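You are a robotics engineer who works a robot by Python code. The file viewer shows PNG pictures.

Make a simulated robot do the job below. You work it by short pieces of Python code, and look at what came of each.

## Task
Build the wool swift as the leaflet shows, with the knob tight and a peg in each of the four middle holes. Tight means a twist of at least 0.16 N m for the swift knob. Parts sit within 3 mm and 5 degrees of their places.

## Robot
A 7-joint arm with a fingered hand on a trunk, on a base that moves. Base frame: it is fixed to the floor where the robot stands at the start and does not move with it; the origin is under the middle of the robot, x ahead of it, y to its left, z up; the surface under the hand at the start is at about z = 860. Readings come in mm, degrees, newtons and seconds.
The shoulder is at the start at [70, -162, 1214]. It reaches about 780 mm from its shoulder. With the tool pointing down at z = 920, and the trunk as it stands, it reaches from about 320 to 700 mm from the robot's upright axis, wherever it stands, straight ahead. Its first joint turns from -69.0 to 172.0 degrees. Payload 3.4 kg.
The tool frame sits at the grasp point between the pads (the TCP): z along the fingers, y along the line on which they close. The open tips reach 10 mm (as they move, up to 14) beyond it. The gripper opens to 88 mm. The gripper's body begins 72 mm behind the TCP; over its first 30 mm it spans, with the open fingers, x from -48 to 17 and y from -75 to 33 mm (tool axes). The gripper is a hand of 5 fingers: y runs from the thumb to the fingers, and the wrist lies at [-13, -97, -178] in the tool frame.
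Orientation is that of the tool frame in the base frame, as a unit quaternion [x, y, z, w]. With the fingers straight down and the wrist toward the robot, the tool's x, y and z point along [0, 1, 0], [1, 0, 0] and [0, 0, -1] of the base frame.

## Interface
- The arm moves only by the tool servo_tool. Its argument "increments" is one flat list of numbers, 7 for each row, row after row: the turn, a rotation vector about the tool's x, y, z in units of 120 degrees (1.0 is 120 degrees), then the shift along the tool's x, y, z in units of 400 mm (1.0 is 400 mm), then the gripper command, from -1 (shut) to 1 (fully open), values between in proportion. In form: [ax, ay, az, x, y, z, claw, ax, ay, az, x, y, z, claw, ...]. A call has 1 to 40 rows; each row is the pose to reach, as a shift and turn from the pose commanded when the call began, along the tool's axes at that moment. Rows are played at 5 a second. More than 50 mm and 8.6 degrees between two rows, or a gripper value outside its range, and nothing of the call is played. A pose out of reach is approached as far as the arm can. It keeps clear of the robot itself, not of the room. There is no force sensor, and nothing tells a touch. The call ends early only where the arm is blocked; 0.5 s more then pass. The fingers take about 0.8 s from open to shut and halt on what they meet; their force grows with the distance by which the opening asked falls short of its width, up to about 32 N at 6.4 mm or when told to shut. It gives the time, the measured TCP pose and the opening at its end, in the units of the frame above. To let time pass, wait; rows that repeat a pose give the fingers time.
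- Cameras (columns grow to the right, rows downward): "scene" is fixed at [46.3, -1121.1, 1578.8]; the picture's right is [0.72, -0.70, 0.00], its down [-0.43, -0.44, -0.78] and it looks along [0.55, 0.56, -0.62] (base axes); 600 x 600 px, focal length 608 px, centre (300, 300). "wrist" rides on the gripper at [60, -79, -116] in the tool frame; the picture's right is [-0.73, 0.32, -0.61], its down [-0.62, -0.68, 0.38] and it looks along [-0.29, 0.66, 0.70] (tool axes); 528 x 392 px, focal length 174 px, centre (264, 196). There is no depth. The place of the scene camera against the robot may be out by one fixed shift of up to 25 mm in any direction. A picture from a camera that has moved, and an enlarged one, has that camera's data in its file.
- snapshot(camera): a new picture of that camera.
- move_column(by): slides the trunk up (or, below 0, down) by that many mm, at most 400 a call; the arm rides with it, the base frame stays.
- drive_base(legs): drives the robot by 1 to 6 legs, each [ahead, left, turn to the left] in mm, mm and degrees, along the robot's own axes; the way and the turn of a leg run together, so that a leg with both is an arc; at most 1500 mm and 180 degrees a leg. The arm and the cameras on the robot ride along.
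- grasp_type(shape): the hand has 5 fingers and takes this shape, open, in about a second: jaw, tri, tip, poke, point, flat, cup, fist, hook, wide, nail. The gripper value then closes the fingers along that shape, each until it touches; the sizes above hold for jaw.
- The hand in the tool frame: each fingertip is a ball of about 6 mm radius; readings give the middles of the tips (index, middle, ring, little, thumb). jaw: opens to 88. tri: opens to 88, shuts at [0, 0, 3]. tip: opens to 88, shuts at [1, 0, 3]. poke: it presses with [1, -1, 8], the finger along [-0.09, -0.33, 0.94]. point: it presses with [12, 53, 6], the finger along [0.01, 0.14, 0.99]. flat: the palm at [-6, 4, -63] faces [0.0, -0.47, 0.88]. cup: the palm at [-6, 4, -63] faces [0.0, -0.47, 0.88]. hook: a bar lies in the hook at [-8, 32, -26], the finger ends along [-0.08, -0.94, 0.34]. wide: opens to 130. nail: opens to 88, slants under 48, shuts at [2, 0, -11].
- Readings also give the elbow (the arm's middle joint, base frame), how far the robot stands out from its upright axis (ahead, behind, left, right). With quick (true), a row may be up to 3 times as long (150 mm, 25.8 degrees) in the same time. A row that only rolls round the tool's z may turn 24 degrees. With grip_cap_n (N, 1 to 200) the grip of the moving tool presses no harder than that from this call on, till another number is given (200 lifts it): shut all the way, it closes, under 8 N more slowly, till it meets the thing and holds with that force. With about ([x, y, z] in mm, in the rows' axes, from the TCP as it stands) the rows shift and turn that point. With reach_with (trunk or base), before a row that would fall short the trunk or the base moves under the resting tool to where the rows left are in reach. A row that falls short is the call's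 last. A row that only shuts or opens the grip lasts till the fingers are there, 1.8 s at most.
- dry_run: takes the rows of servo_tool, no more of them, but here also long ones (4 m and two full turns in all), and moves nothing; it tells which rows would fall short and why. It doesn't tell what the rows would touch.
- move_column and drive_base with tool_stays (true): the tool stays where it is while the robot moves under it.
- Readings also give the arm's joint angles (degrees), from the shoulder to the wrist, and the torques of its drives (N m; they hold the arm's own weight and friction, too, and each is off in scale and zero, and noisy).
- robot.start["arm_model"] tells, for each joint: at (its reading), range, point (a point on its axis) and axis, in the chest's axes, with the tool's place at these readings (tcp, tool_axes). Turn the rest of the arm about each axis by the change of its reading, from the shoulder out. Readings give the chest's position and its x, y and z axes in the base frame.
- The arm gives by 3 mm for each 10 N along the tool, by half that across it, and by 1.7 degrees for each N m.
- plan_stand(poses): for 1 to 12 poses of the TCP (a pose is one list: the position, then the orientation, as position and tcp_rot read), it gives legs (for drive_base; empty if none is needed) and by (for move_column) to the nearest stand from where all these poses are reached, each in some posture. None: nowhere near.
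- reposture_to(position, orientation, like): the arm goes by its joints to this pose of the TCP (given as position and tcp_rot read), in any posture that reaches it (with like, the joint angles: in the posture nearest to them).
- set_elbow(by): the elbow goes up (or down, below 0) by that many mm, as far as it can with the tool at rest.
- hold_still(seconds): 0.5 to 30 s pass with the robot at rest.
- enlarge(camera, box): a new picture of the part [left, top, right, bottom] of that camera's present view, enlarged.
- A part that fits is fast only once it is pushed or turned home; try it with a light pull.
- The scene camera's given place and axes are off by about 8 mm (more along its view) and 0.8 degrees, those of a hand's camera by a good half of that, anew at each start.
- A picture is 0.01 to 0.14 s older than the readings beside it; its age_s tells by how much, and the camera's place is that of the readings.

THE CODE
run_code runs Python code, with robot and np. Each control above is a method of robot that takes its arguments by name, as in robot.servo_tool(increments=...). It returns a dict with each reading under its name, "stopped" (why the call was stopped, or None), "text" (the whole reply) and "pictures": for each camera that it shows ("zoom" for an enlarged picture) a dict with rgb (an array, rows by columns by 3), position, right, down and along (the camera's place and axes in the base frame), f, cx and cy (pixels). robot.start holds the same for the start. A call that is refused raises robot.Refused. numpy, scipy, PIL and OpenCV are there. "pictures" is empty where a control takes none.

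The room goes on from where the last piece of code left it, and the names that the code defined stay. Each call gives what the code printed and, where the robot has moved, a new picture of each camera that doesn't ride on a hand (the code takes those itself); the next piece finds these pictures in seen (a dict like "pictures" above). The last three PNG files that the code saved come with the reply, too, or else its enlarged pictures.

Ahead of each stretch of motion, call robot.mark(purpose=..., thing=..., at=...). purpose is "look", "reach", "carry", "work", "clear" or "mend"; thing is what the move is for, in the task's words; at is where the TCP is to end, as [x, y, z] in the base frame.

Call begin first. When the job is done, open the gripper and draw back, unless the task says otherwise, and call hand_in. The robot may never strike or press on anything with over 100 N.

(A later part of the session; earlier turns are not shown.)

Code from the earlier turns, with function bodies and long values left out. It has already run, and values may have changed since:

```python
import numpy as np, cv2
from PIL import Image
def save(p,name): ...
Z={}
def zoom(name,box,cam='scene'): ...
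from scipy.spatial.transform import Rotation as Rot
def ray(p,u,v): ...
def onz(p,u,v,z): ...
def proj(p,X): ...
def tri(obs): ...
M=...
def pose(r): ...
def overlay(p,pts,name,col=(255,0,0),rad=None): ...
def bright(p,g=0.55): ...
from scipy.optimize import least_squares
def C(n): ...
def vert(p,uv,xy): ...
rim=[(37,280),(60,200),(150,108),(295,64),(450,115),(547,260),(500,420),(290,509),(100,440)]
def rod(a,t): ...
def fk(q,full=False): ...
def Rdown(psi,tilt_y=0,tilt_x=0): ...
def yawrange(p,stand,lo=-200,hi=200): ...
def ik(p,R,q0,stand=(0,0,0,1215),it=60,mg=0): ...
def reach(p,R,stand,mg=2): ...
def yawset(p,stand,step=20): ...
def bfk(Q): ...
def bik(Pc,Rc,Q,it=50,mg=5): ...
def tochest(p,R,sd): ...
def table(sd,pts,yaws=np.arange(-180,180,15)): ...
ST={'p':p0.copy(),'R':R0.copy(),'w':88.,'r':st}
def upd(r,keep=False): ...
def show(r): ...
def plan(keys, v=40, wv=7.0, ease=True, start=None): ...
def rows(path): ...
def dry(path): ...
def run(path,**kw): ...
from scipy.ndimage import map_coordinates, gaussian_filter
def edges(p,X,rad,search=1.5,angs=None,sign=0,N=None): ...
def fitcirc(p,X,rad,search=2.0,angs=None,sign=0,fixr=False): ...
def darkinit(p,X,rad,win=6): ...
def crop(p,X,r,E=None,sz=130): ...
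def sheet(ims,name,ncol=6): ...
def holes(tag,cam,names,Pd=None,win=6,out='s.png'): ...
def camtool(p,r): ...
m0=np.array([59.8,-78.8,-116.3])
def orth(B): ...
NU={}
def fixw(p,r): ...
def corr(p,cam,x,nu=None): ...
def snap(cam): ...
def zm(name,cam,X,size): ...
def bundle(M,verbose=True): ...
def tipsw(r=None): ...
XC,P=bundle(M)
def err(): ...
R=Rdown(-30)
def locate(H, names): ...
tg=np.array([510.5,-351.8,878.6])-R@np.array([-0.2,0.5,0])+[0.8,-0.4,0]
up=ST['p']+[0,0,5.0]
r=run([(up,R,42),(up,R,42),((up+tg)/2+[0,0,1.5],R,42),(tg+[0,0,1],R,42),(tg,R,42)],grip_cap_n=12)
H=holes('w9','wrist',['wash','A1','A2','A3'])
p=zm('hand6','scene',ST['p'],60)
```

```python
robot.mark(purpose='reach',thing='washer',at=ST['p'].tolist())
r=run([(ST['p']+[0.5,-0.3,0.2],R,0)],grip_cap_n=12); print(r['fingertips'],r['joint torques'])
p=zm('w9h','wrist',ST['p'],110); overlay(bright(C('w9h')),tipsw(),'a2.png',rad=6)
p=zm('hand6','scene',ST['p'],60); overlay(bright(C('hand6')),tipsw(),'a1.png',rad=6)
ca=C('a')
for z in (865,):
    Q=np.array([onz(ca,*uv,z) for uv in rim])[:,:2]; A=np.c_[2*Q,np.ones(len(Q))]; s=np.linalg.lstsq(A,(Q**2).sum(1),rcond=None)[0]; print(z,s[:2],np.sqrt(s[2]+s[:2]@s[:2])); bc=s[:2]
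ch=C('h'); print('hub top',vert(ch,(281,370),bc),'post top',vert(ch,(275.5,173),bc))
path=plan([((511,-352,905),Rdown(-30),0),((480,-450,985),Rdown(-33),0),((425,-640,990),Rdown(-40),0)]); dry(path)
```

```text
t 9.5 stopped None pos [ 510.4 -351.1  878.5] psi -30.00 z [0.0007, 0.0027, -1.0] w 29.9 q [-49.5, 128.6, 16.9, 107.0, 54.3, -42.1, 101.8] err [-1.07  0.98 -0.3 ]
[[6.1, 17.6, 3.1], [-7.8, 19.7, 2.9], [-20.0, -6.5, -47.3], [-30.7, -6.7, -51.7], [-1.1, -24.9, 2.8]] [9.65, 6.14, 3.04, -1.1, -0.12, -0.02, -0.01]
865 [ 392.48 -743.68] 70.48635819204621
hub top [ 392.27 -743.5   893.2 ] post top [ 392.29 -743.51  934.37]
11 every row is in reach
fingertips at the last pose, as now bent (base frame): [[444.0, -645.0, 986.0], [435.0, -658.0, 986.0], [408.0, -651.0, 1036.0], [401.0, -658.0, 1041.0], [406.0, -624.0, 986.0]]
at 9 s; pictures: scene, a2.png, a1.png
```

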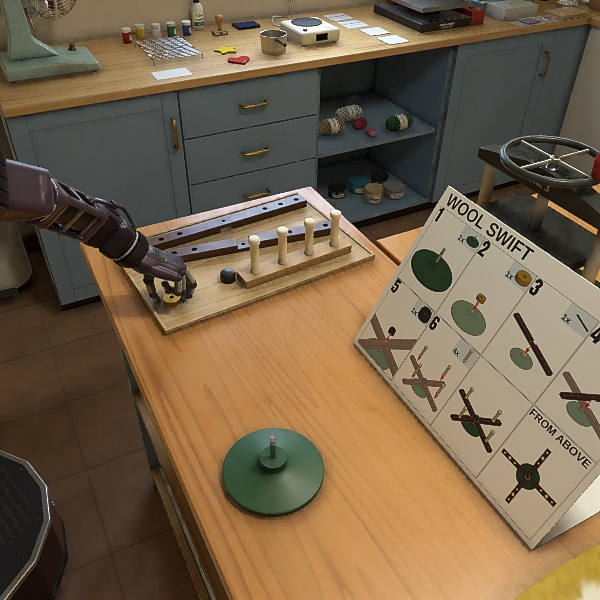

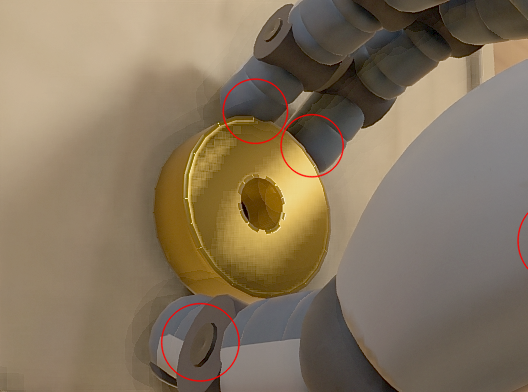

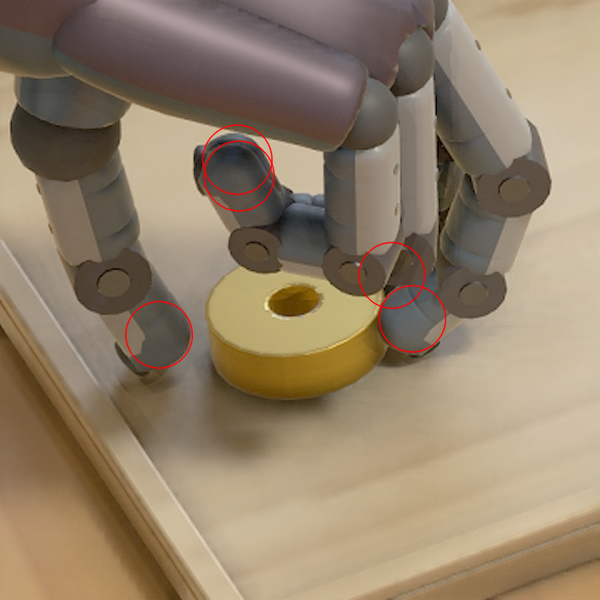

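```python
p=zm('hand6','scene',ST['p'],60); overlay(bright(C('hand6')),tipsw(),'a1.png',rad=6)
p=zm('w9h','wrist',ST['p'],88); save(bright(p),'a2.png')
print(ST['r']['text'])
```

```text
time_s: 9.5
position: [510.4, -351.1, 878.5]
tcp_rot: [0.866, 0.5, 0.001, -0.001]
gripper_width: 29.9
shape: tri
fingertips: [[6.1, 17.6, 3.1], [-7.8, 19.7, 2.9], [-20.0, -6.5, -47.3], [-30.7, -6.7, -51.7], [-1.1, -24.9, 2.8]]
joint angles: [-49.5, 128.6, 16.9, 107.0, 54.3, -42.1, 101.8]
joint torques: [9.65, 6.14, 3.04, -1.1, -0.12, -0.02, -0.01]
elbow: [237.5, -397.5, 1225.1]
joints allow a turn about the tool's z of: [80.0, -110.0]
trunk travel left (down, up): [-600.0, 340.0]
robot x, y, heading: [3.6, 0.6, 0.1]
stands out: [555.0, 261.0, 261.0, 474.0]
chest position: [-0.6, -1.0, 1116.4]
chest axes: [[1.0, 0.0001, 0.0002], [-0.0001, 1.0, 0.0007], [-0.0002, -0.0007, 1.0]]
at 9 s; pictures: a1.png, a2.png
```

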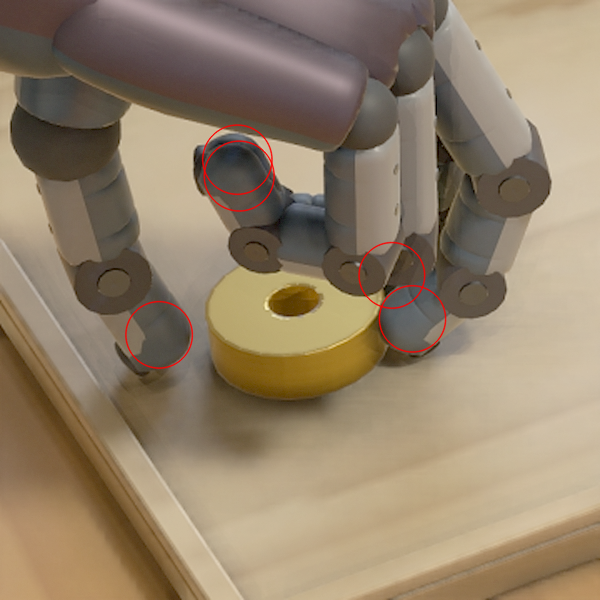

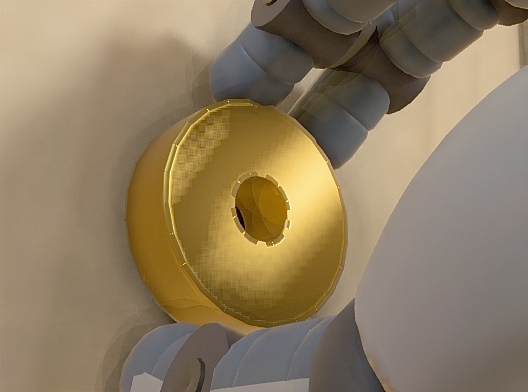

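```python
r=run([(ST['p']+[0,0,0.7],R,0)]*2,grip_cap_n=20); print(r['fingertips'],r['joint torques'])
p=zm('hand6','scene',ST['p'],60); overlay(bright(C('hand6')),tipsw(),'a1.png',rad=6)
p=zm('w9h','wrist',ST['p'],88); save(bright(p),'a2.png')
```

```text
t 10.4 stopped None pos [ 511.5 -350.2  878.8] psi -30.10 z [0.0017, 0.001, -1.0] w 19.5 q [-49.6, 128.7, 16.9, 106.8, 54.4, -42.1, 101.7] err [ 0.03  1.88 -0.7 ]
[[8.4, 13.9, 3.2], [-6.5, 17.0, 3.1], [-21.1, -5.9, -49.5], [-29.5, -7.0, -55.2], [0.2, -21.5, 2.5]] [10.63, 5.93, 3.58, -1.11, -0.13, -0.04, 0.01]
at 10 s; pictures: scene, a1.png, a2.png
```

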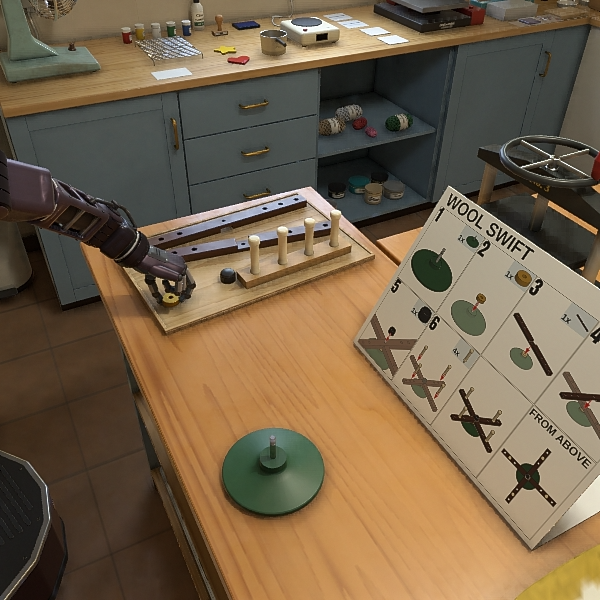

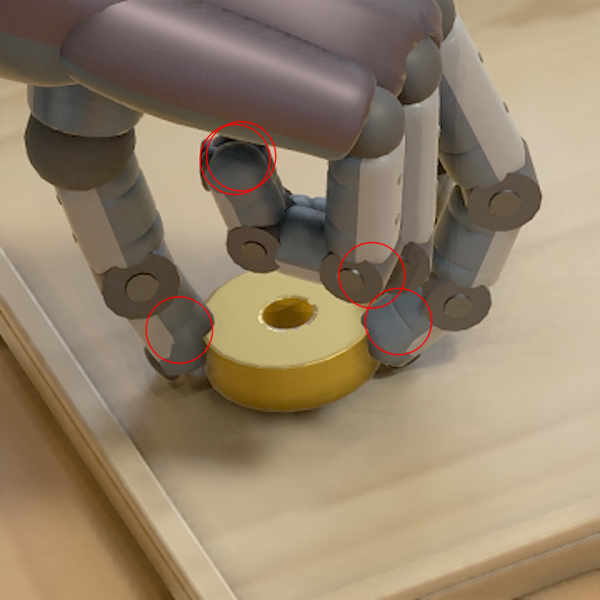

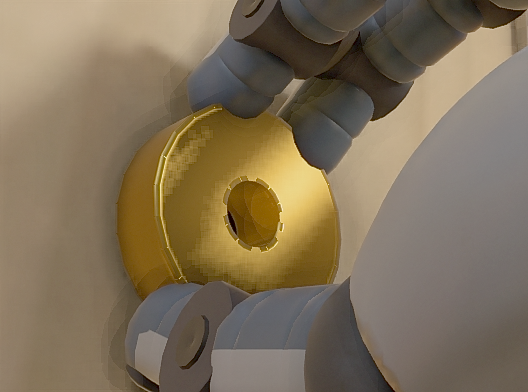

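```python
robot.mark(purpose='carry',thing='washer',at=[392,-743,945])
r=run([(ST['p']+[0,0,z],R,0) for z in (4,12,20)],grip_cap_n=14); print(r['fingertips'],r['joint torques'])
p=zm('hand6','scene',ST['p'],60); overlay(bright(C('hand6')),tipsw(),'a1.png',rad=6)
p=zm('w9h','wrist',ST['p'],88); save(bright(p),'a2.png')
```

```text
t 11.6 stopped None pos [ 512.7 -350.4  898.7] psi -30.10 z [0.0017, 0.001, -1.0] w 20.1 q [-45.7, 129.0, 15.9, 107.6, 58.1, -42.7, 98.6] err [ 1.23  1.68 -0.8 ]
[[6.7, 14.2, 2.8], [-7.8, 15.4, 3.4], [-21.5, -4.9, -53.7], [-31.7, -4.1, -59.1], [-1.4, -20.3, 2.9]] [10.51, 7.08, 4.05, -1.25, -0.21, -0.01, 0.04]
at 12 s; pictures: scene, a1.png, a2.png
```

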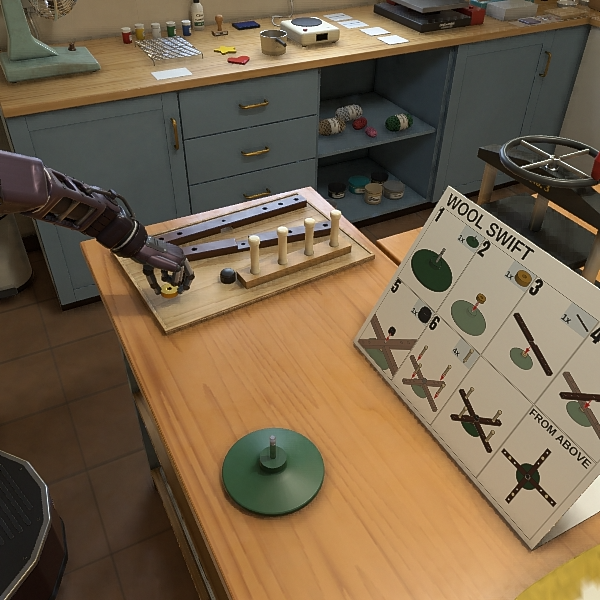

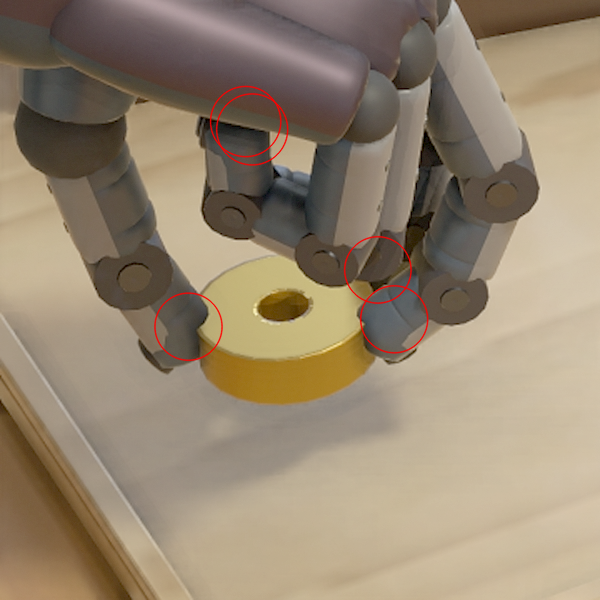

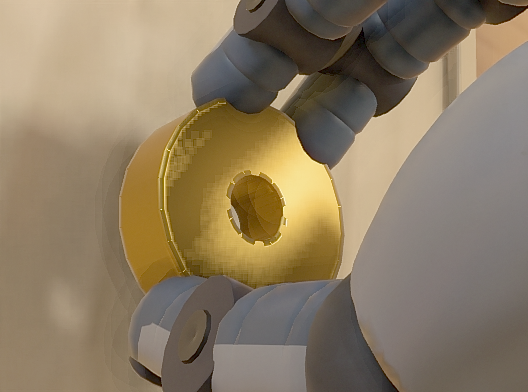

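```python
def frame(n):
    n=np.array(n,float)/np.linalg.norm(n); a=np.array([1,0,0.])-n*n[0]; a/=np.linalg.norm(a); return a,np.cross(n,a),n
def circ(X,n,r,angs):
    a,b,n=frame(n); t=np.radians(angs); return np.array(X)+r*(np.cos(t)[:,None]*a+np.sin(t)[:,None]*b)
def draw(p,curves,name,g=0.7,up=2):
    im=cv2.resize(np.ascontiguousarray(bright(p,g)['rgb']),None,fx=up,fy=up,interpolation=cv2.INTER_CUBIC)
    for Q in curves:
        for u,v in proj(p,np.atleast_2d(Q)): cv2.circle(im,(int((u*up-.5)*16),int((v*up-.5)*16)),20,(0,255,255),-1,cv2.LINE_AA,4)
    if name: Image.fromarray(im).save(name)
    return im
def edgepts(p,Q,srch,sign=0):
    # search image edges along the normals of the projected curve Q (ordered); srch in px
    im=gaussian_filter(np.asarray(p['rgb']).astype(float),(0.8,0.8,0)); uv=proj(p,Q); t=np.gradient(uv,axis=0); t/=np.linalg.norm(t,axis=1)[:,None]; nr=np.c_[t[:,1],-t[:,0]]
    s=np.arange(-srch,srch+.01,0.25); out=[]
    for i in range(len(Q)):
        L=uv[i]+s[:,None]*nr[i]-.5
        if L.min()<1 or L[:,0].max()>im.shape[1]-2 or L[:,1].max()>im.shape[0]-2: continue
        val=np.stack([map_coordinates(im[:,:,c],[L[:,1],L[:,0]],order=1) for c in range(3)],1)
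        g=np.gradient(val,axis=0); g=np.linalg.norm(g,axis=1) if sign==0 else sign*g.sum(1); j=int(np.argmax(g))
        if 1<j<len(s)-2 and g[j]>0.5:
            lo=max(0,j-6);hi=j+7; w=np.clip(g[lo:hi]-0.5*g[j],0,None); out.append((i,uv[i]+nr[i]*(s[lo:hi]*w).sum()/w.sum(),nr[i]))
    return out
def fitmodel(model,x0,srch=(8,4,3,2),prior=None):
    # model(x) -> list of (picture, curve)
    x=np.array(x0,float)
    for sr in srch:
        E=[edgepts(p,Q,sr) for p,Q in model(x)]
        def f(y):
            r=[]
            for (p,Q),e in zip(model(y),E):
                if e: uv=proj(p,Q); r+=[(uv[i]-q)@nr for i,q,nr in e]
            if prior is not None: r+=list(prior(y))
            return np.array(r)
        s=least_squares(f,x,loss='cauchy',f_scale=0.7); x=s.x
    print('fit',x,'median px',np.median(np.abs(s.fun)).round(2),len(s.fun)); return x
X,e=tri([(C('hand6'),283,305),(C('w9h'),257,208)]); print(X,e)
cs,cw=C('hand6'),C('w9h')
def wm(x):
    n=[x[3]/100,x[4]/100,1]; n=np.array(n)/np.linalg.norm(n); A=np.arange(0,360,6.)
    return [(cs,circ(x[:3],n,15.3,np.arange(190,300,5.))),(cs,circ(x[:3],n,15.3,np.arange(70,130,5.))),(cs,circ(x[:3]-9.4*n,n,15.9,np.arange(190,300,5.))),(cs,circ(x[:3],n,4.9,A)),
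            (cw,circ(x[:3]+x[5:8],n,15.3,np.arange(20,140,5.))),(cw,circ(x[:3]+x[5:8]-9.4*n,n,15.9,np.arange(50,140,5.))),(cw,circ(x[:3]+x[5:8],n,4.9,A)),(cw,circ(x[:3]+x[5:8],n,15.3,np.arange(235,290,5.)))]
x=fitmodel(wm,np.r_[X,0,0,0,0,0],srch=(14,8,4,3),prior=lambda y:y[5:8]*1.0)
draw(cs,[Q for p,Q in wm(x) if p is cs],'a1.png',up=1);draw(cw,[Q for p,Q in wm(x) if p is cw],'a2.png');
```

```text
[ 509.24 -351.11  898.66] [0.9, 0.9]
fit [ 506.03 -355.76  902.06    2.23   -3.84    3.05    6.44   -0.19] median px 0.81 199
at 12 s; pictures: a1.png, a2.png
```

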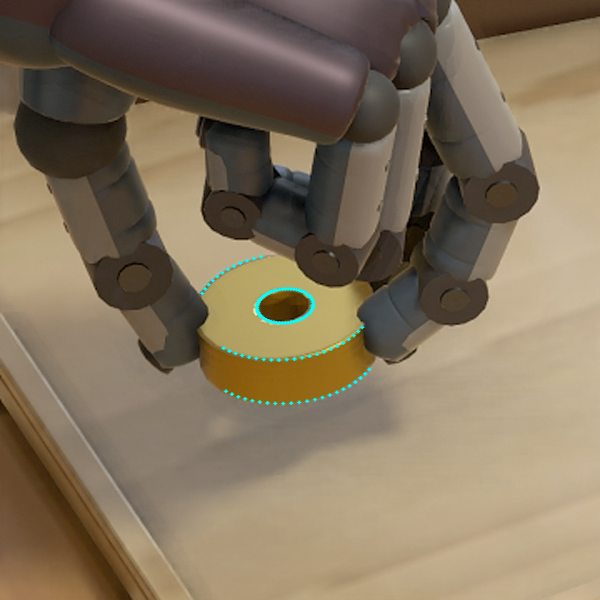

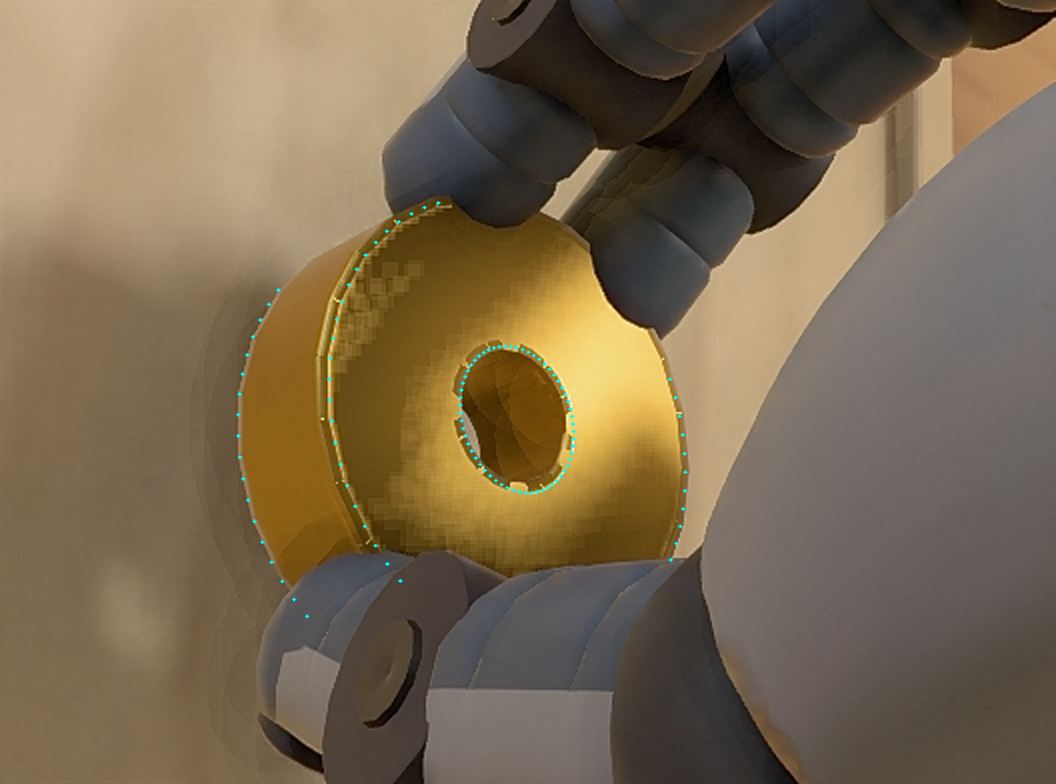

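```python
robot.mark(purpose='carry',thing='washer',at=[392,-743,945])
path=plan([((502,-385,950),Rdown(-31),0),((470,-490,980),Rdown(-35),0),((420,-665,980),Rdown(-40),0)],v=36); r=robot.dry_run(increments=rows(path)); print(r['text'])
if 'every row is in reach' in r['text']:
    r=run(path); print(r['fingertips'],r['elbow'])
    save(snap('wrist'),'w.png')
    p=zm('w10p','wrist',np.array([392,-743,915]),88); save(bright(p),'a2.png')
```

```text
every row is in reach
fingertips at the last pose, as now bent (base frame): [[436.0, -668.0, 976.0], [428.0, -681.0, 976.0], [404.0, -677.0, 1033.0], [397.0, -685.0, 1038.0], [405.0, -652.0, 976.0]]
t 14.6 stopped None pos [ 420.6 -664.6  978.3] psi -39.84 z [0.0035, -0.0028, -1.0] w 21.0 q [-19.6, 104.2, 3.4, 59.6, 100.7, -46.4, 15.3] err [ 0.6  0.4 -1.7]
[[6.4, 13.4, 2.5], [-8.4, 14.4, 3.0], [-20.3, -4.3, -54.8], [-31.7, -4.1, -59.1], [-1.4, -21.0, 3.2]] [122.7, -461.1, 1177.4]
at 15 s; pictures: scene, w.png, a2.png
```

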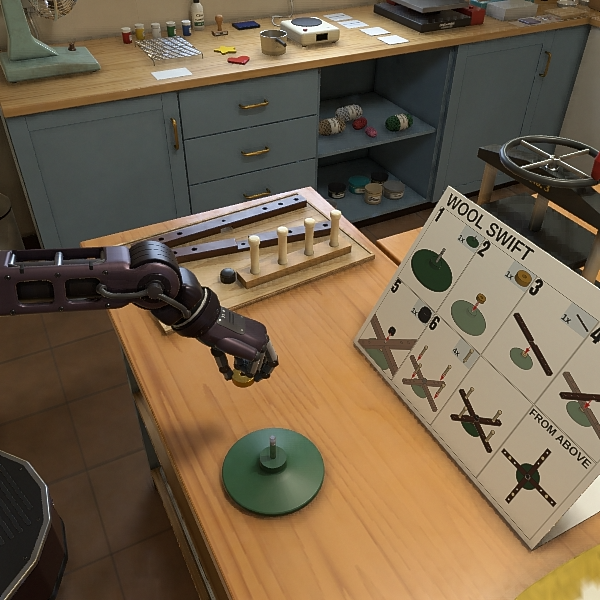

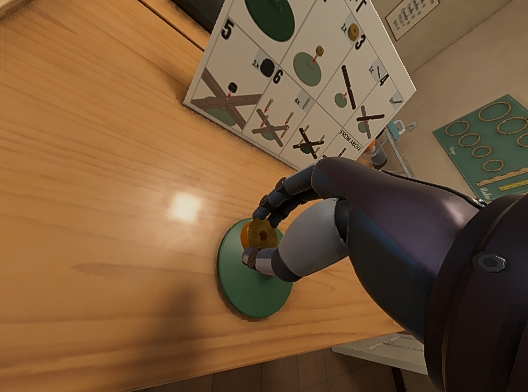

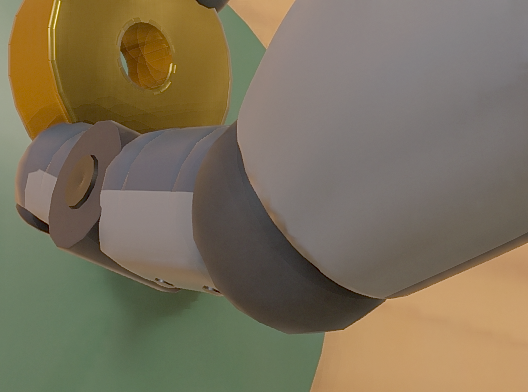

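```python
p=zm('hand7','scene',ST['p'],50); save(bright(p),'a1.png')
p=zm('w10h','wrist',ST['p'],88); save(bright(p),'a2.png')
```

```text
at 15 s; pictures: a1.png, a2.png
```

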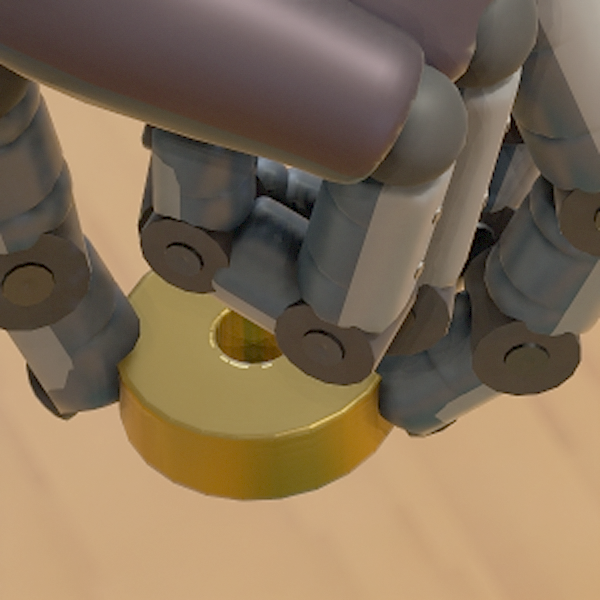

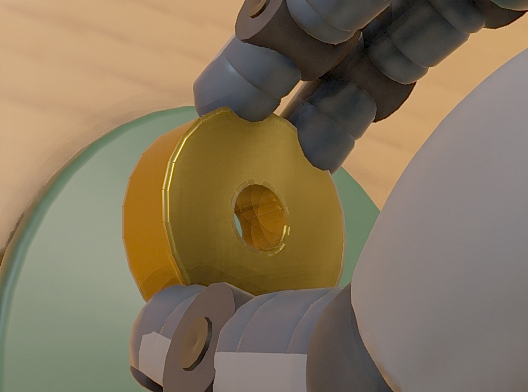

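```python
r=robot.drive_base(legs=[[122,-155,5]],tool_stays=True); print(r['text']); upd(r)
save(snap('wrist'),'w.png')
```

```text
time_s: 19.2
position: [421.2, -664.5, 977.8]
tcp_rot: [0.906, 0.424, 0.001, 0.0]
gripper_width: 19.5
shape: tri
fingertips: [[8.1, 12.9, 3.5], [-6.6, 16.3, 3.3], [-21.2, -3.1, -54.8], [-31.7, -4.1, -59.1], [-0.7, -20.0, 3.1]]
joint angles: [30.6, 138.5, -66.3, 120.9, 78.1, -24.4, 60.6]
joint torques: [-0.37, 10.33, 4.04, -1.76, 0.01, 0.34, 0.01]
elbow: [135.1, -537.0, 1302.4]
trunk travel left (down, up): [-598.0, 342.0]
robot x, y, heading: [128.4, -148.3, 5.2]
stands out: [284.0, 261.0, 261.0, 589.0]
chest position: [128.5, -151.7, 1112.9]
chest axes: [[0.9961, 0.088, 0.0], [-0.088, 0.9961, 0.0014], [0.0001, -0.0014, 1.0]]
at 19 s; pictures: scene, w.png
```

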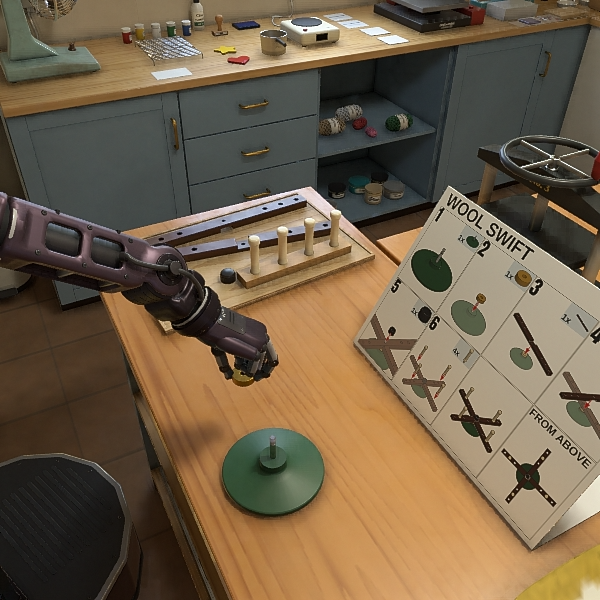

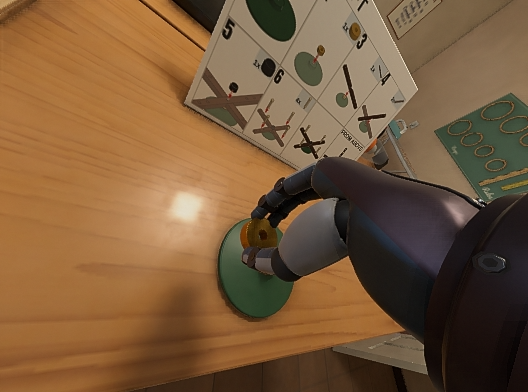

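```python
POST=np.array([392.3,-743.5,934.4])
R=Rdown(-40); tg=POST+[0,0,38]-R@np.array([-1.5,-2.7,0])
r=run(plan([(tg,R,0)],v=35)); print(r['fingertips'])
p=zm('hand8','scene',POST+[0,0,12],70); save(bright(p),'a1.png')
p=zm('w11','wrist',POST+[0,0,10],100); save(bright(p,.7),'a2.png')
print(proj(C('w11'),POST),proj(C('hand8'),POST))
```

```text
t 21.2 stopped None pos [ 395.3 -743.5  972.9] psi -39.84 z [0.0018, 0.0008, -1.0] w 20.8 q [39.3, 133.5, -74.7, 103.2, 103.3, -25.3, 24.2] err [-0.03  0.59  0.5 ]
[[8.2, 12.8, 2.2], [-7.8, 14.7, 3.2], [-21.2, -3.1, -54.8], [-31.7, -4.1, -59.1], [0.5, -20.3, 3.7]]
[237.16 205.59] [304.69 353.75]
at 21 s; pictures: scene, a1.png, a2.png
```

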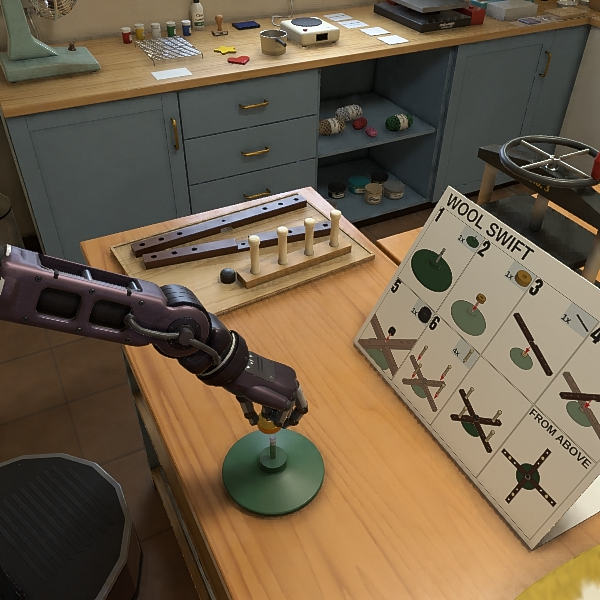

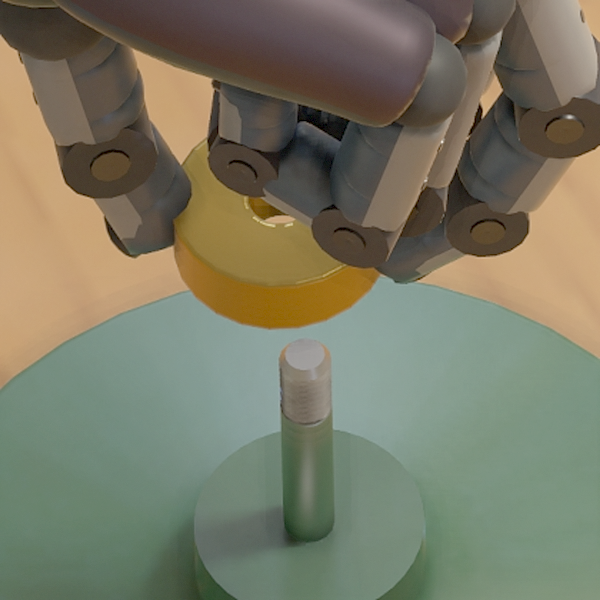

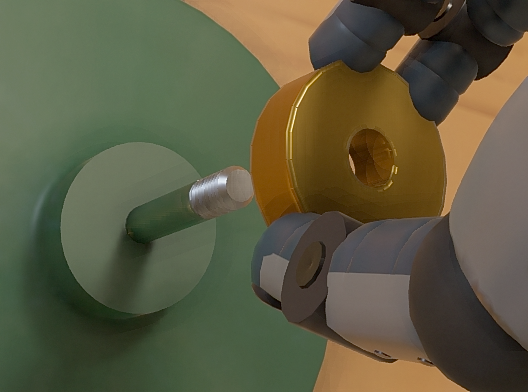

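```python
cs,cw=C('hand8'),C('w11')
def obs_circle(n,uv0,z,rad,angs=None,srch=(8,4,2)):
    c=C(n); X0=onz(c,*uv0,z); A=np.arange(0,360,5.) if angs is None else angs
    x=fitmodel(lambda x:[(c,circ([x[0],x[1],z],[0,0,1],x[2],A))],[X0[0],X0[1],rad],srch=srch)
    X=np.array([x[0],x[1],z]); return (n,*proj(c,X)),circ(X,[0,0,1],x[2],A)
o1,Q1=obs_circle('w11',(138,228),893,18); o2,Q2=obs_circle('h',(281,370),893,18)
o3,Q3=obs_circle('w11',(239,186),934.4,3,srch=(3,2)); o4,Q4=obs_circle('h',(275.5,173),934.4,3,srch=(3,2))
M['hub']=[o1,o2]; M['post']=[o3,o4]
M['wash']=M['wash'][:4]
draw(cw,[Q1,Q3],'a2.png'); draw(C('h'),[Q2,Q4],'a1.png',up=1)
DIST=[('B1','B6',360),('B2','B5',280),('B3','B4',200),('A3','A4',200)]
import inspect
XC,P=bundle(M)
```

```text
fit [ 395.88 -744.94   18.03] median px 0.12 68
fit [ 392.51 -743.18   17.95] median px 0.13 69
fit [ 395.82 -744.84    2.97] median px 0.14 65
fit [ 392.27 -743.58    2.95] median px 0.1 67
cost 16.016742381062603 scene [10.31  3.55 18.72 -0.4   0.84 -0.02] wrist [-1.09 -0.38  6.04  0.31  0.41 -0.37]
sd [2.22 2.21 2.72 0.11 0.13 0.08 0.6  0.54 0.72 0.09 0.1  0.1 ]
{0.0: [0.11, -0.01, -0.25, -0.07, 0.01, -0.04], 2.7: [-0.03, -0.54, 0.07, 0.04, -0.01, 0.01], 4.5: [-0.0, -0.19, 0.38, 0.04, 0.01, 0.0], 5.9: [-0.06, 0.88, -0.05, -0.01, 0.01, 0.02], 21.2: [-0.03, 0.12, -0.05, -0.01, -0.0, -0.0]}
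B1 [ 562.08 -181.95  886.66] [0.62 0.61 0.82] [0.2, 0.1, 0.1]
B2 [ 600.91 -191.32  886.66] [0.65 0.63 0.82] [0.2, 0.1, 0.1, 0.0]
B3 [ 639.66 -200.68  886.68] [0.7  0.66 0.82] [0.2, 0.3, 0.0, 0.1]
Bc [ 736.64 -224.03  886.65] [0.87 0.77 0.82] [0.0, 0.3, 0.1, 0.1]
B4 [ 833.57 -247.35  886.62] [1.09 0.92 0.82] [0.0, 0.2, 0.0, 0.1]
B5 [ 872.31 -256.7   886.62] [1.19 0.99 0.82] [0.0, 0.2, 0.1, 0.2]
B6 [ 911.09 -266.    886.62] [1.29 1.06 0.82] [0.0, 0.3, 0.1, 0.1]
A1 [ 554.58 -233.08  886.64] [0.57 0.56 0.81] [0.1, 0.1, 0.2, 0.3, 0.3]
A2 [ 590.65 -250.06  886.61] [0.61 0.58 0.8 ] [0.1, 0.1, 0.0, 0.2, 0.1]
A3 [ 626.74 -267.05  886.59] [0.65 0.61 0.8 ] [0.1, 0.1, 0.1, 0.3, 0.4]
Ac [ 717.   -309.58  877.36] [0.82 0.77 0.83] [0.0, 0.2, 0.2]
A4 [ 806.92 -352.02  886.62] [1.01 0.92 0.8 ] [0.4, 0.2, 0.2]
wash [ 510.68 -351.76  878.45] [0.52 0.54 0.76] [0.1, 0.6, 0.2, 0.2]
peg1 [ 663.28 -407.26  961.44] [0.91 0.98 0.91] [0.8, 1.9]
knob [ 625.26 -371.98  886.16] [1.14 1.19 1.39] [0.9, 1.4]
hub [ 395.14 -744.43  893.9 ] [0.78 0.84 1.74] [0.1, 0.1]
post [ 395.16 -744.54  934.76] [0.77 0.87 1.54] [0.0, 0.0]
at 21 s; pictures: a2.png, a1.png
```

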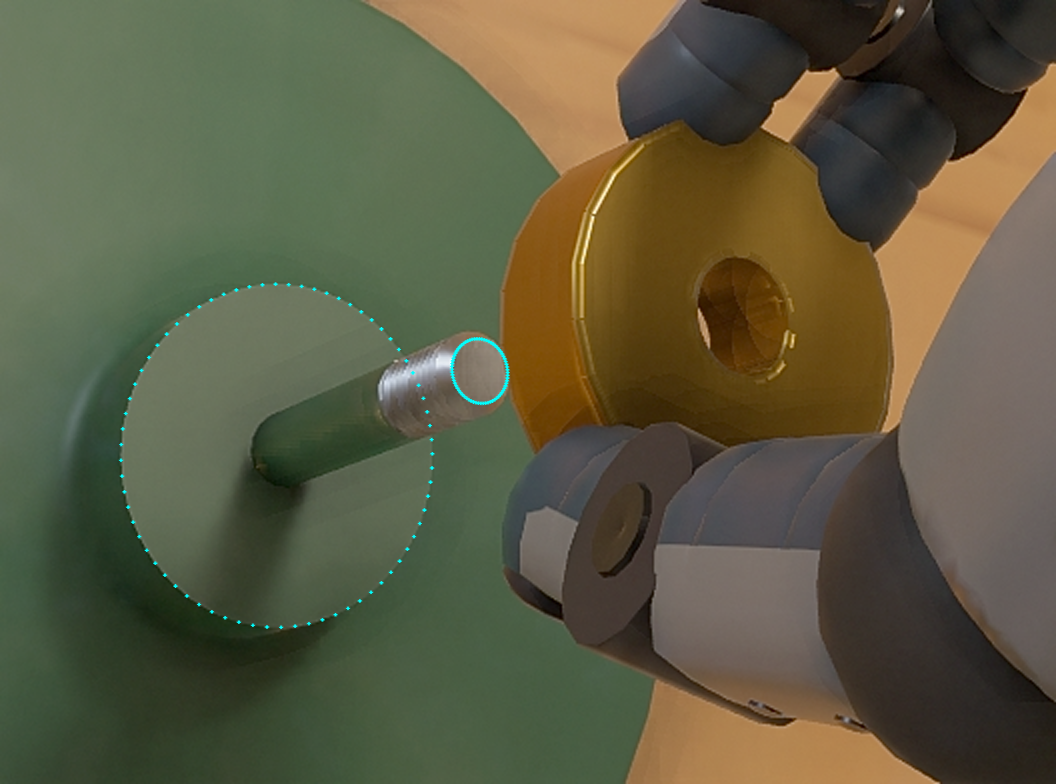

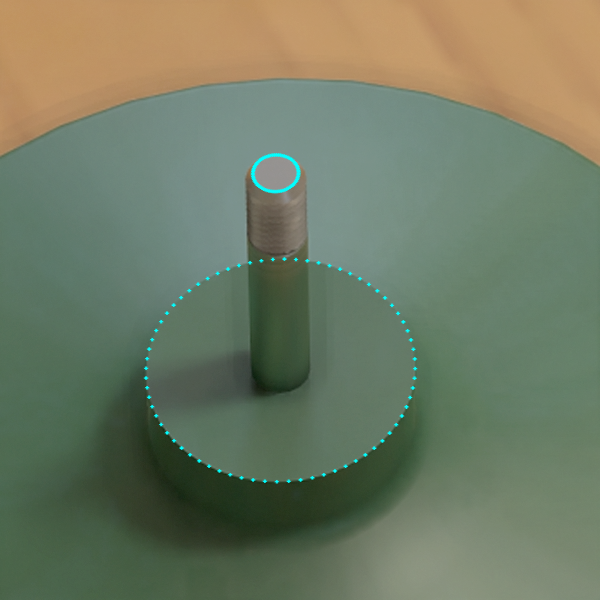

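```python
cs,cw=C('hand8'),C('w11')
X,e=tri([(cs,277,201),(cw,372,158)]); print(X,e)
def wm(x):
    n=[x[3]/100,x[4]/100,1]; n=np.array(n)/np.linalg.norm(n); A=np.arange(0,360,6.); r1,r2=x[5],x[6]
    return [(cs,circ(x[:3],n,r1,np.arange(170,290,5.))),(cs,circ(x[:3]-x[7]*n,n,r2,np.arange(160,290,5.))),
            (cw,circ(x[:3],n,r1,np.arange(10,130,5.))),(cw,circ(x[:3]-x[7]*n,n,r2,np.arange(30,130,5.))),(cw,circ(x[:3],n,4.9,A)),(cw,circ(x[:3]-0.3*n,n,r2-0.3,np.arange(235,290,5.)))]
x=fitmodel(wm,np.r_[X,0,0,15.3,15.9,9.4],srch=(14,8,4,3),prior=lambda y:(y[5:8]-[15.3,15.9,9.4])*8.0)
draw(cs,[Q for p,Q in wm(x) if p is cs],'a1.png',up=2);draw(cw,[Q for p,Q in wm(x) if p is cw],'a2.png');
n=np.array([x[3]/100,x[4]/100,1]); print('bottom centre',x[:3]-10*n,'post',P['post'])
```

```text
[ 391.12 -744.39  973.4 ] [0.3, 0.3]
fit [ 391.1  -744.34  973.85    1.07   -4.63   15.34   16.35    9.33] median px 0.43 140
bottom centre [ 391.   -743.88  963.85] post [ 395.16 -744.54  934.76]
at 21 s; pictures: a1.png, a2.png
```

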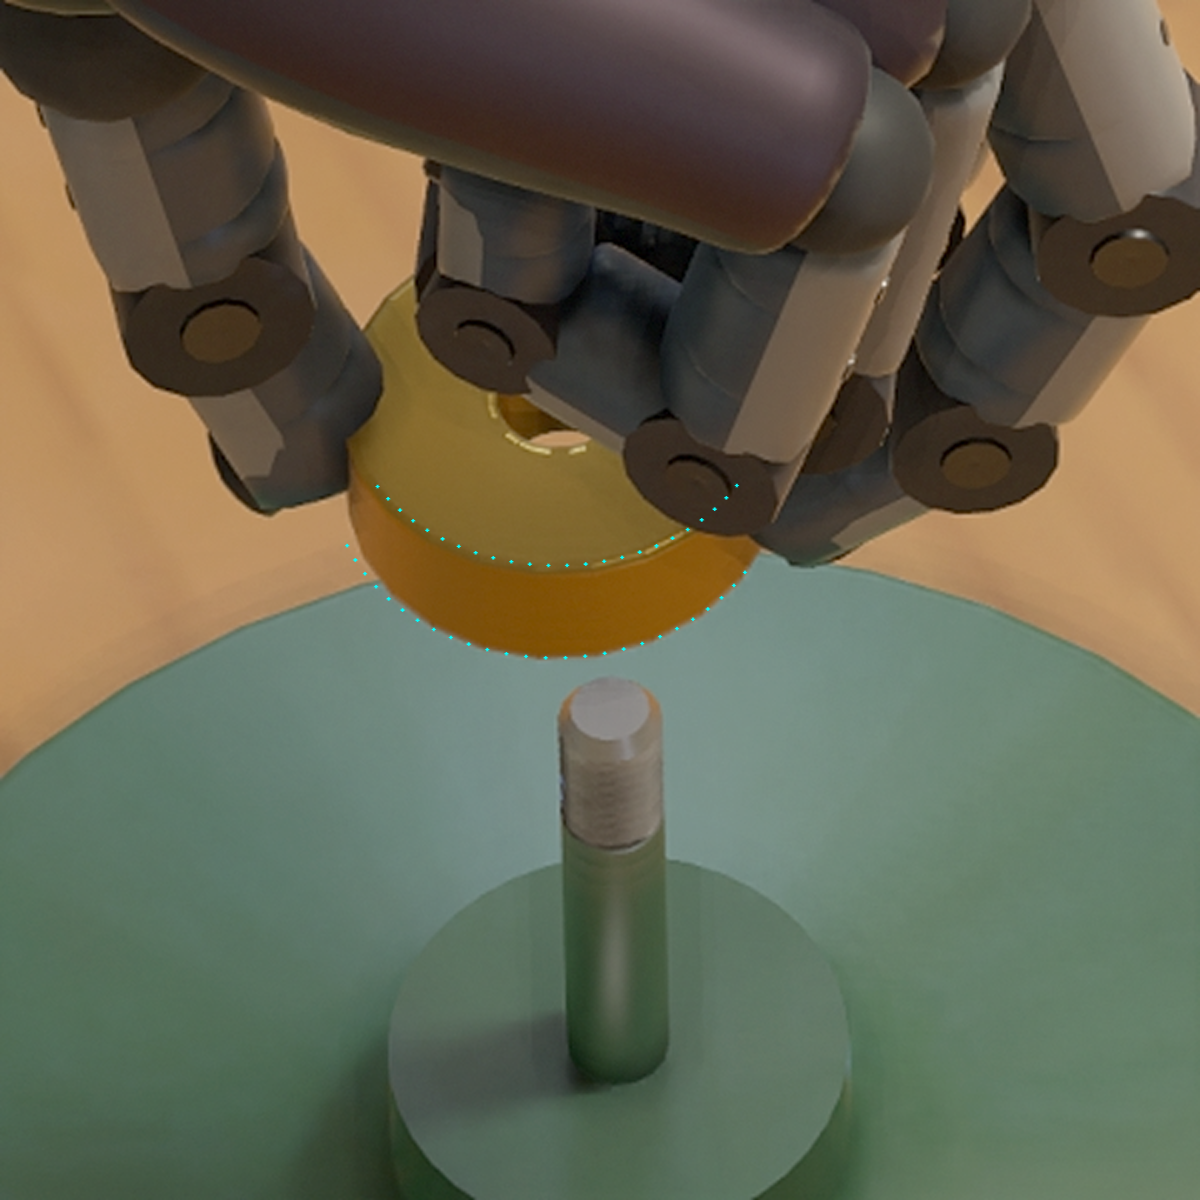

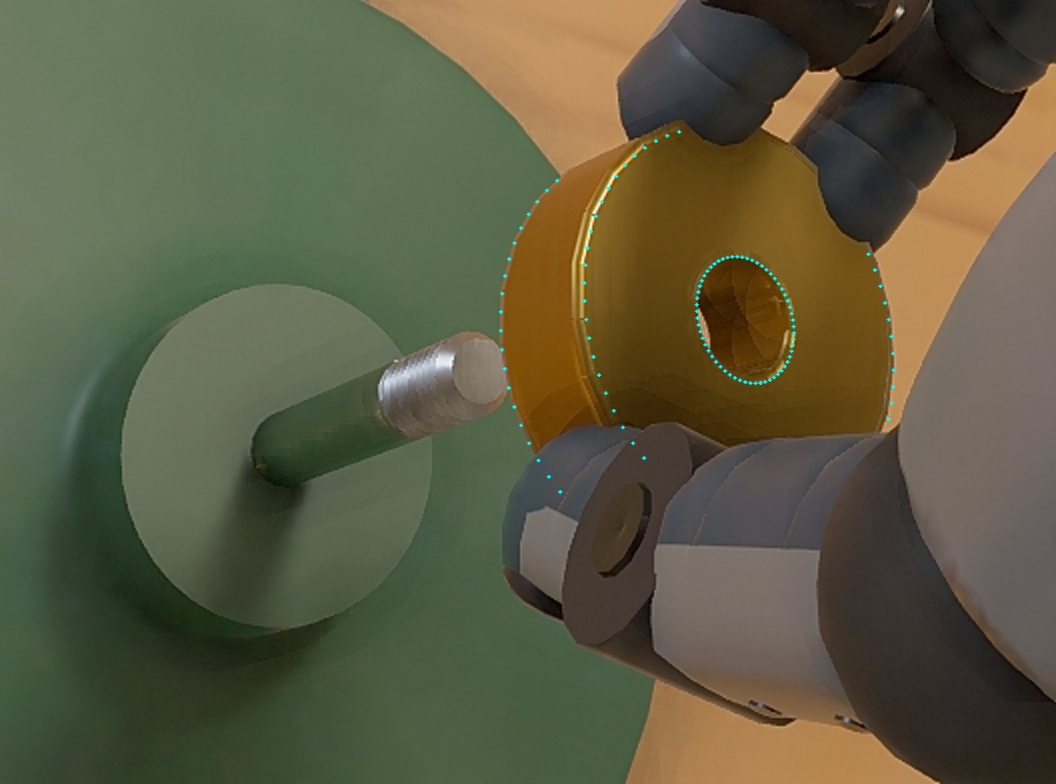

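```python
def align(n,to=(0,0,1),frac=1.0):
    n=np.array(n,float)/np.linalg.norm(n); a=np.cross(n,to); s=np.linalg.norm(a)
    return Rot.from_rotvec(a/max(s,1e-9)*np.arcsin(s)*frac).as_matrix()
def place(Xo,Xt,dR=np.eye(3)): return np.array(Xt)+dR@(ST['p']-np.array(Xo)), dR@ST['R']
Xo=x[:3]-10*n; dR=align(n,frac=0.8)
pn,Rn=place(Xo,P['post']+[0,0,2.5],dR)
r=run(plan([(pn,Rn,0)],v=15))
p=zm('hand8','scene',POST+[0,0,5],60); p=zm('w12','wrist',POST+[0,0,-5],100)
cs,cw=C('hand8'),C('w12')
o1,Q1=obs_circle('w12',proj(cw,P['hub']),P['hub'][2],18,angs=np.arange(0,200,4.))
x0=np.r_[P['post']+[0,0,12.5],0,0,x[5:8]]
x=fitmodel(wm,x0,srch=(10,6,4,3),prior=lambda y:(y[5:8]-[15.3,16.2,9.4])*8.0)
draw(cs,[Q for p,Q in wm(x) if p is cs],'a1.png',up=1);draw(cw,[Q for p,Q in wm(x) if p is cw]+[Q1],'a2.png');
n=np.array([x[3]/100,x[4]/100,1]); print('bottom centre',x[:3]-10*n,'post',P['post'])
```

```text
t 22.5 stopped None pos [ 400.2 -744.2  946.8] psi -39.93 z [0.0099, -0.0307, -0.9995] w 19.5 q [32.8, 131.9, -77.3, 105.2, 91.2, -15.8, 37.8] err [0.78 0.24 0.96]
fit [ 396.29 -745.73   18.07] median px 0.08 48
fit [ 396.06 -745.39  946.58   -5.78    2.64   15.64   16.24    9.38] median px 0.52 125
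bottom centre [ 396.64 -745.65  936.58] post [ 395.16 -744.54  934.76]
at 23 s; pictures: scene, a1.png, a2.png
```

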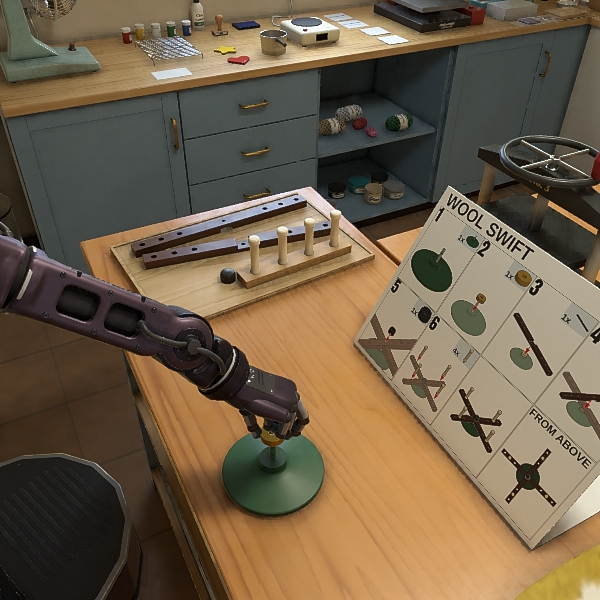

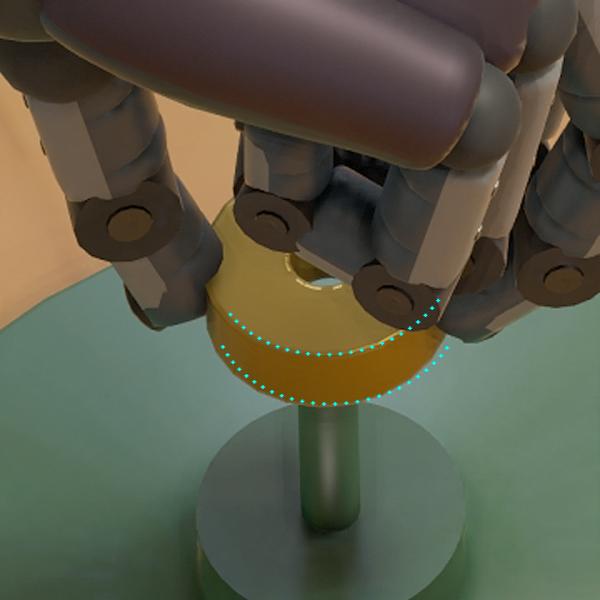

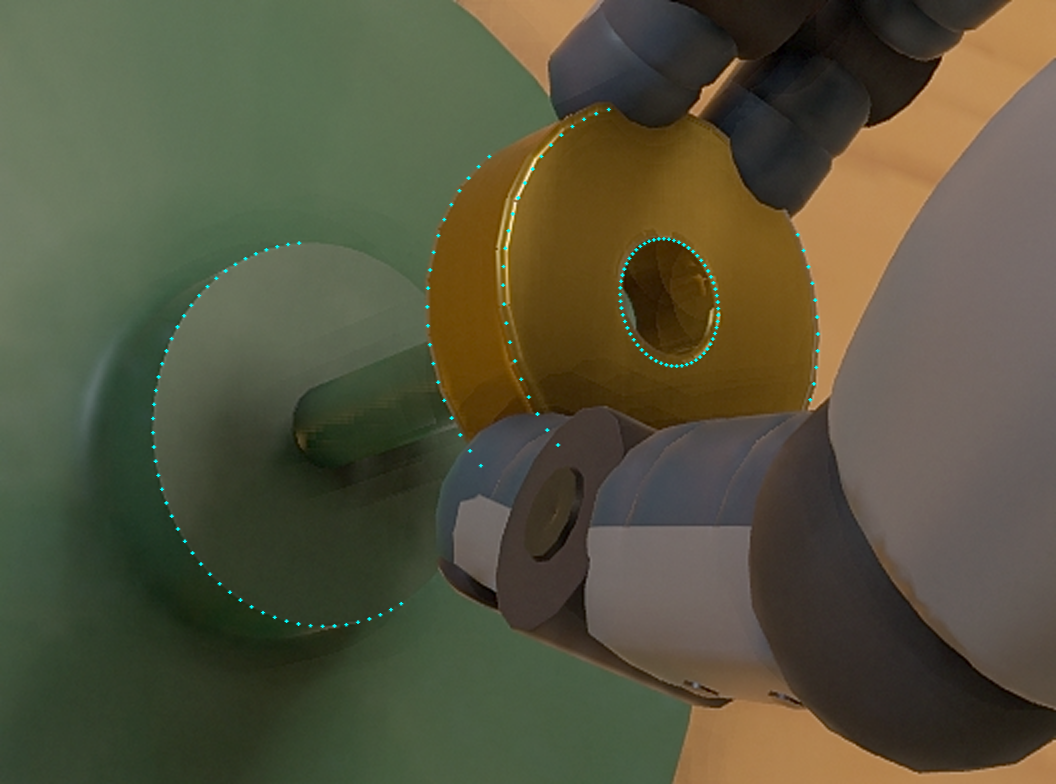

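```python
p1=ST['p']+[0.1,-0.1,0]; robot.mark(purpose='carry',thing='washer',at=(p1-[0,0,42]).tolist())
r=run([(p1-[0,0,z],ST['R'],0) for z in (3,7,13,22,31,38,42)]); print(r['fingertips'],r['joint torques'])
p=zm('hand8','scene',P['hub']+[0,0,20],70); save(bright(p,.7),'a1.png'); p=zm('w12','wrist',P['hub']+[0,0,15],110); save(bright(p,.7),'a2.png')
```

```text
t 24.3 stopped None pos [ 400.6 -744.   903.6] psi -39.93 z [0.0099, -0.0307, -0.9995] w 21.0 q [36.0, 126.7, -82.4, 104.6, 71.4, -14.7, 54.7] err [ 1.08  0.54 -0.24]
[[8.1, 13.1, 3.4], [-7.2, 14.6, 3.1], [-21.2, -3.1, -54.8], [-31.7, -4.1, -59.1], [-0.6, -21.8, 3.1]] [0.35, 10.7, 4.27, -1.52, -0.04, 0.45, 0.11]
at 24 s; pictures: scene, a1.png, a2.png
```

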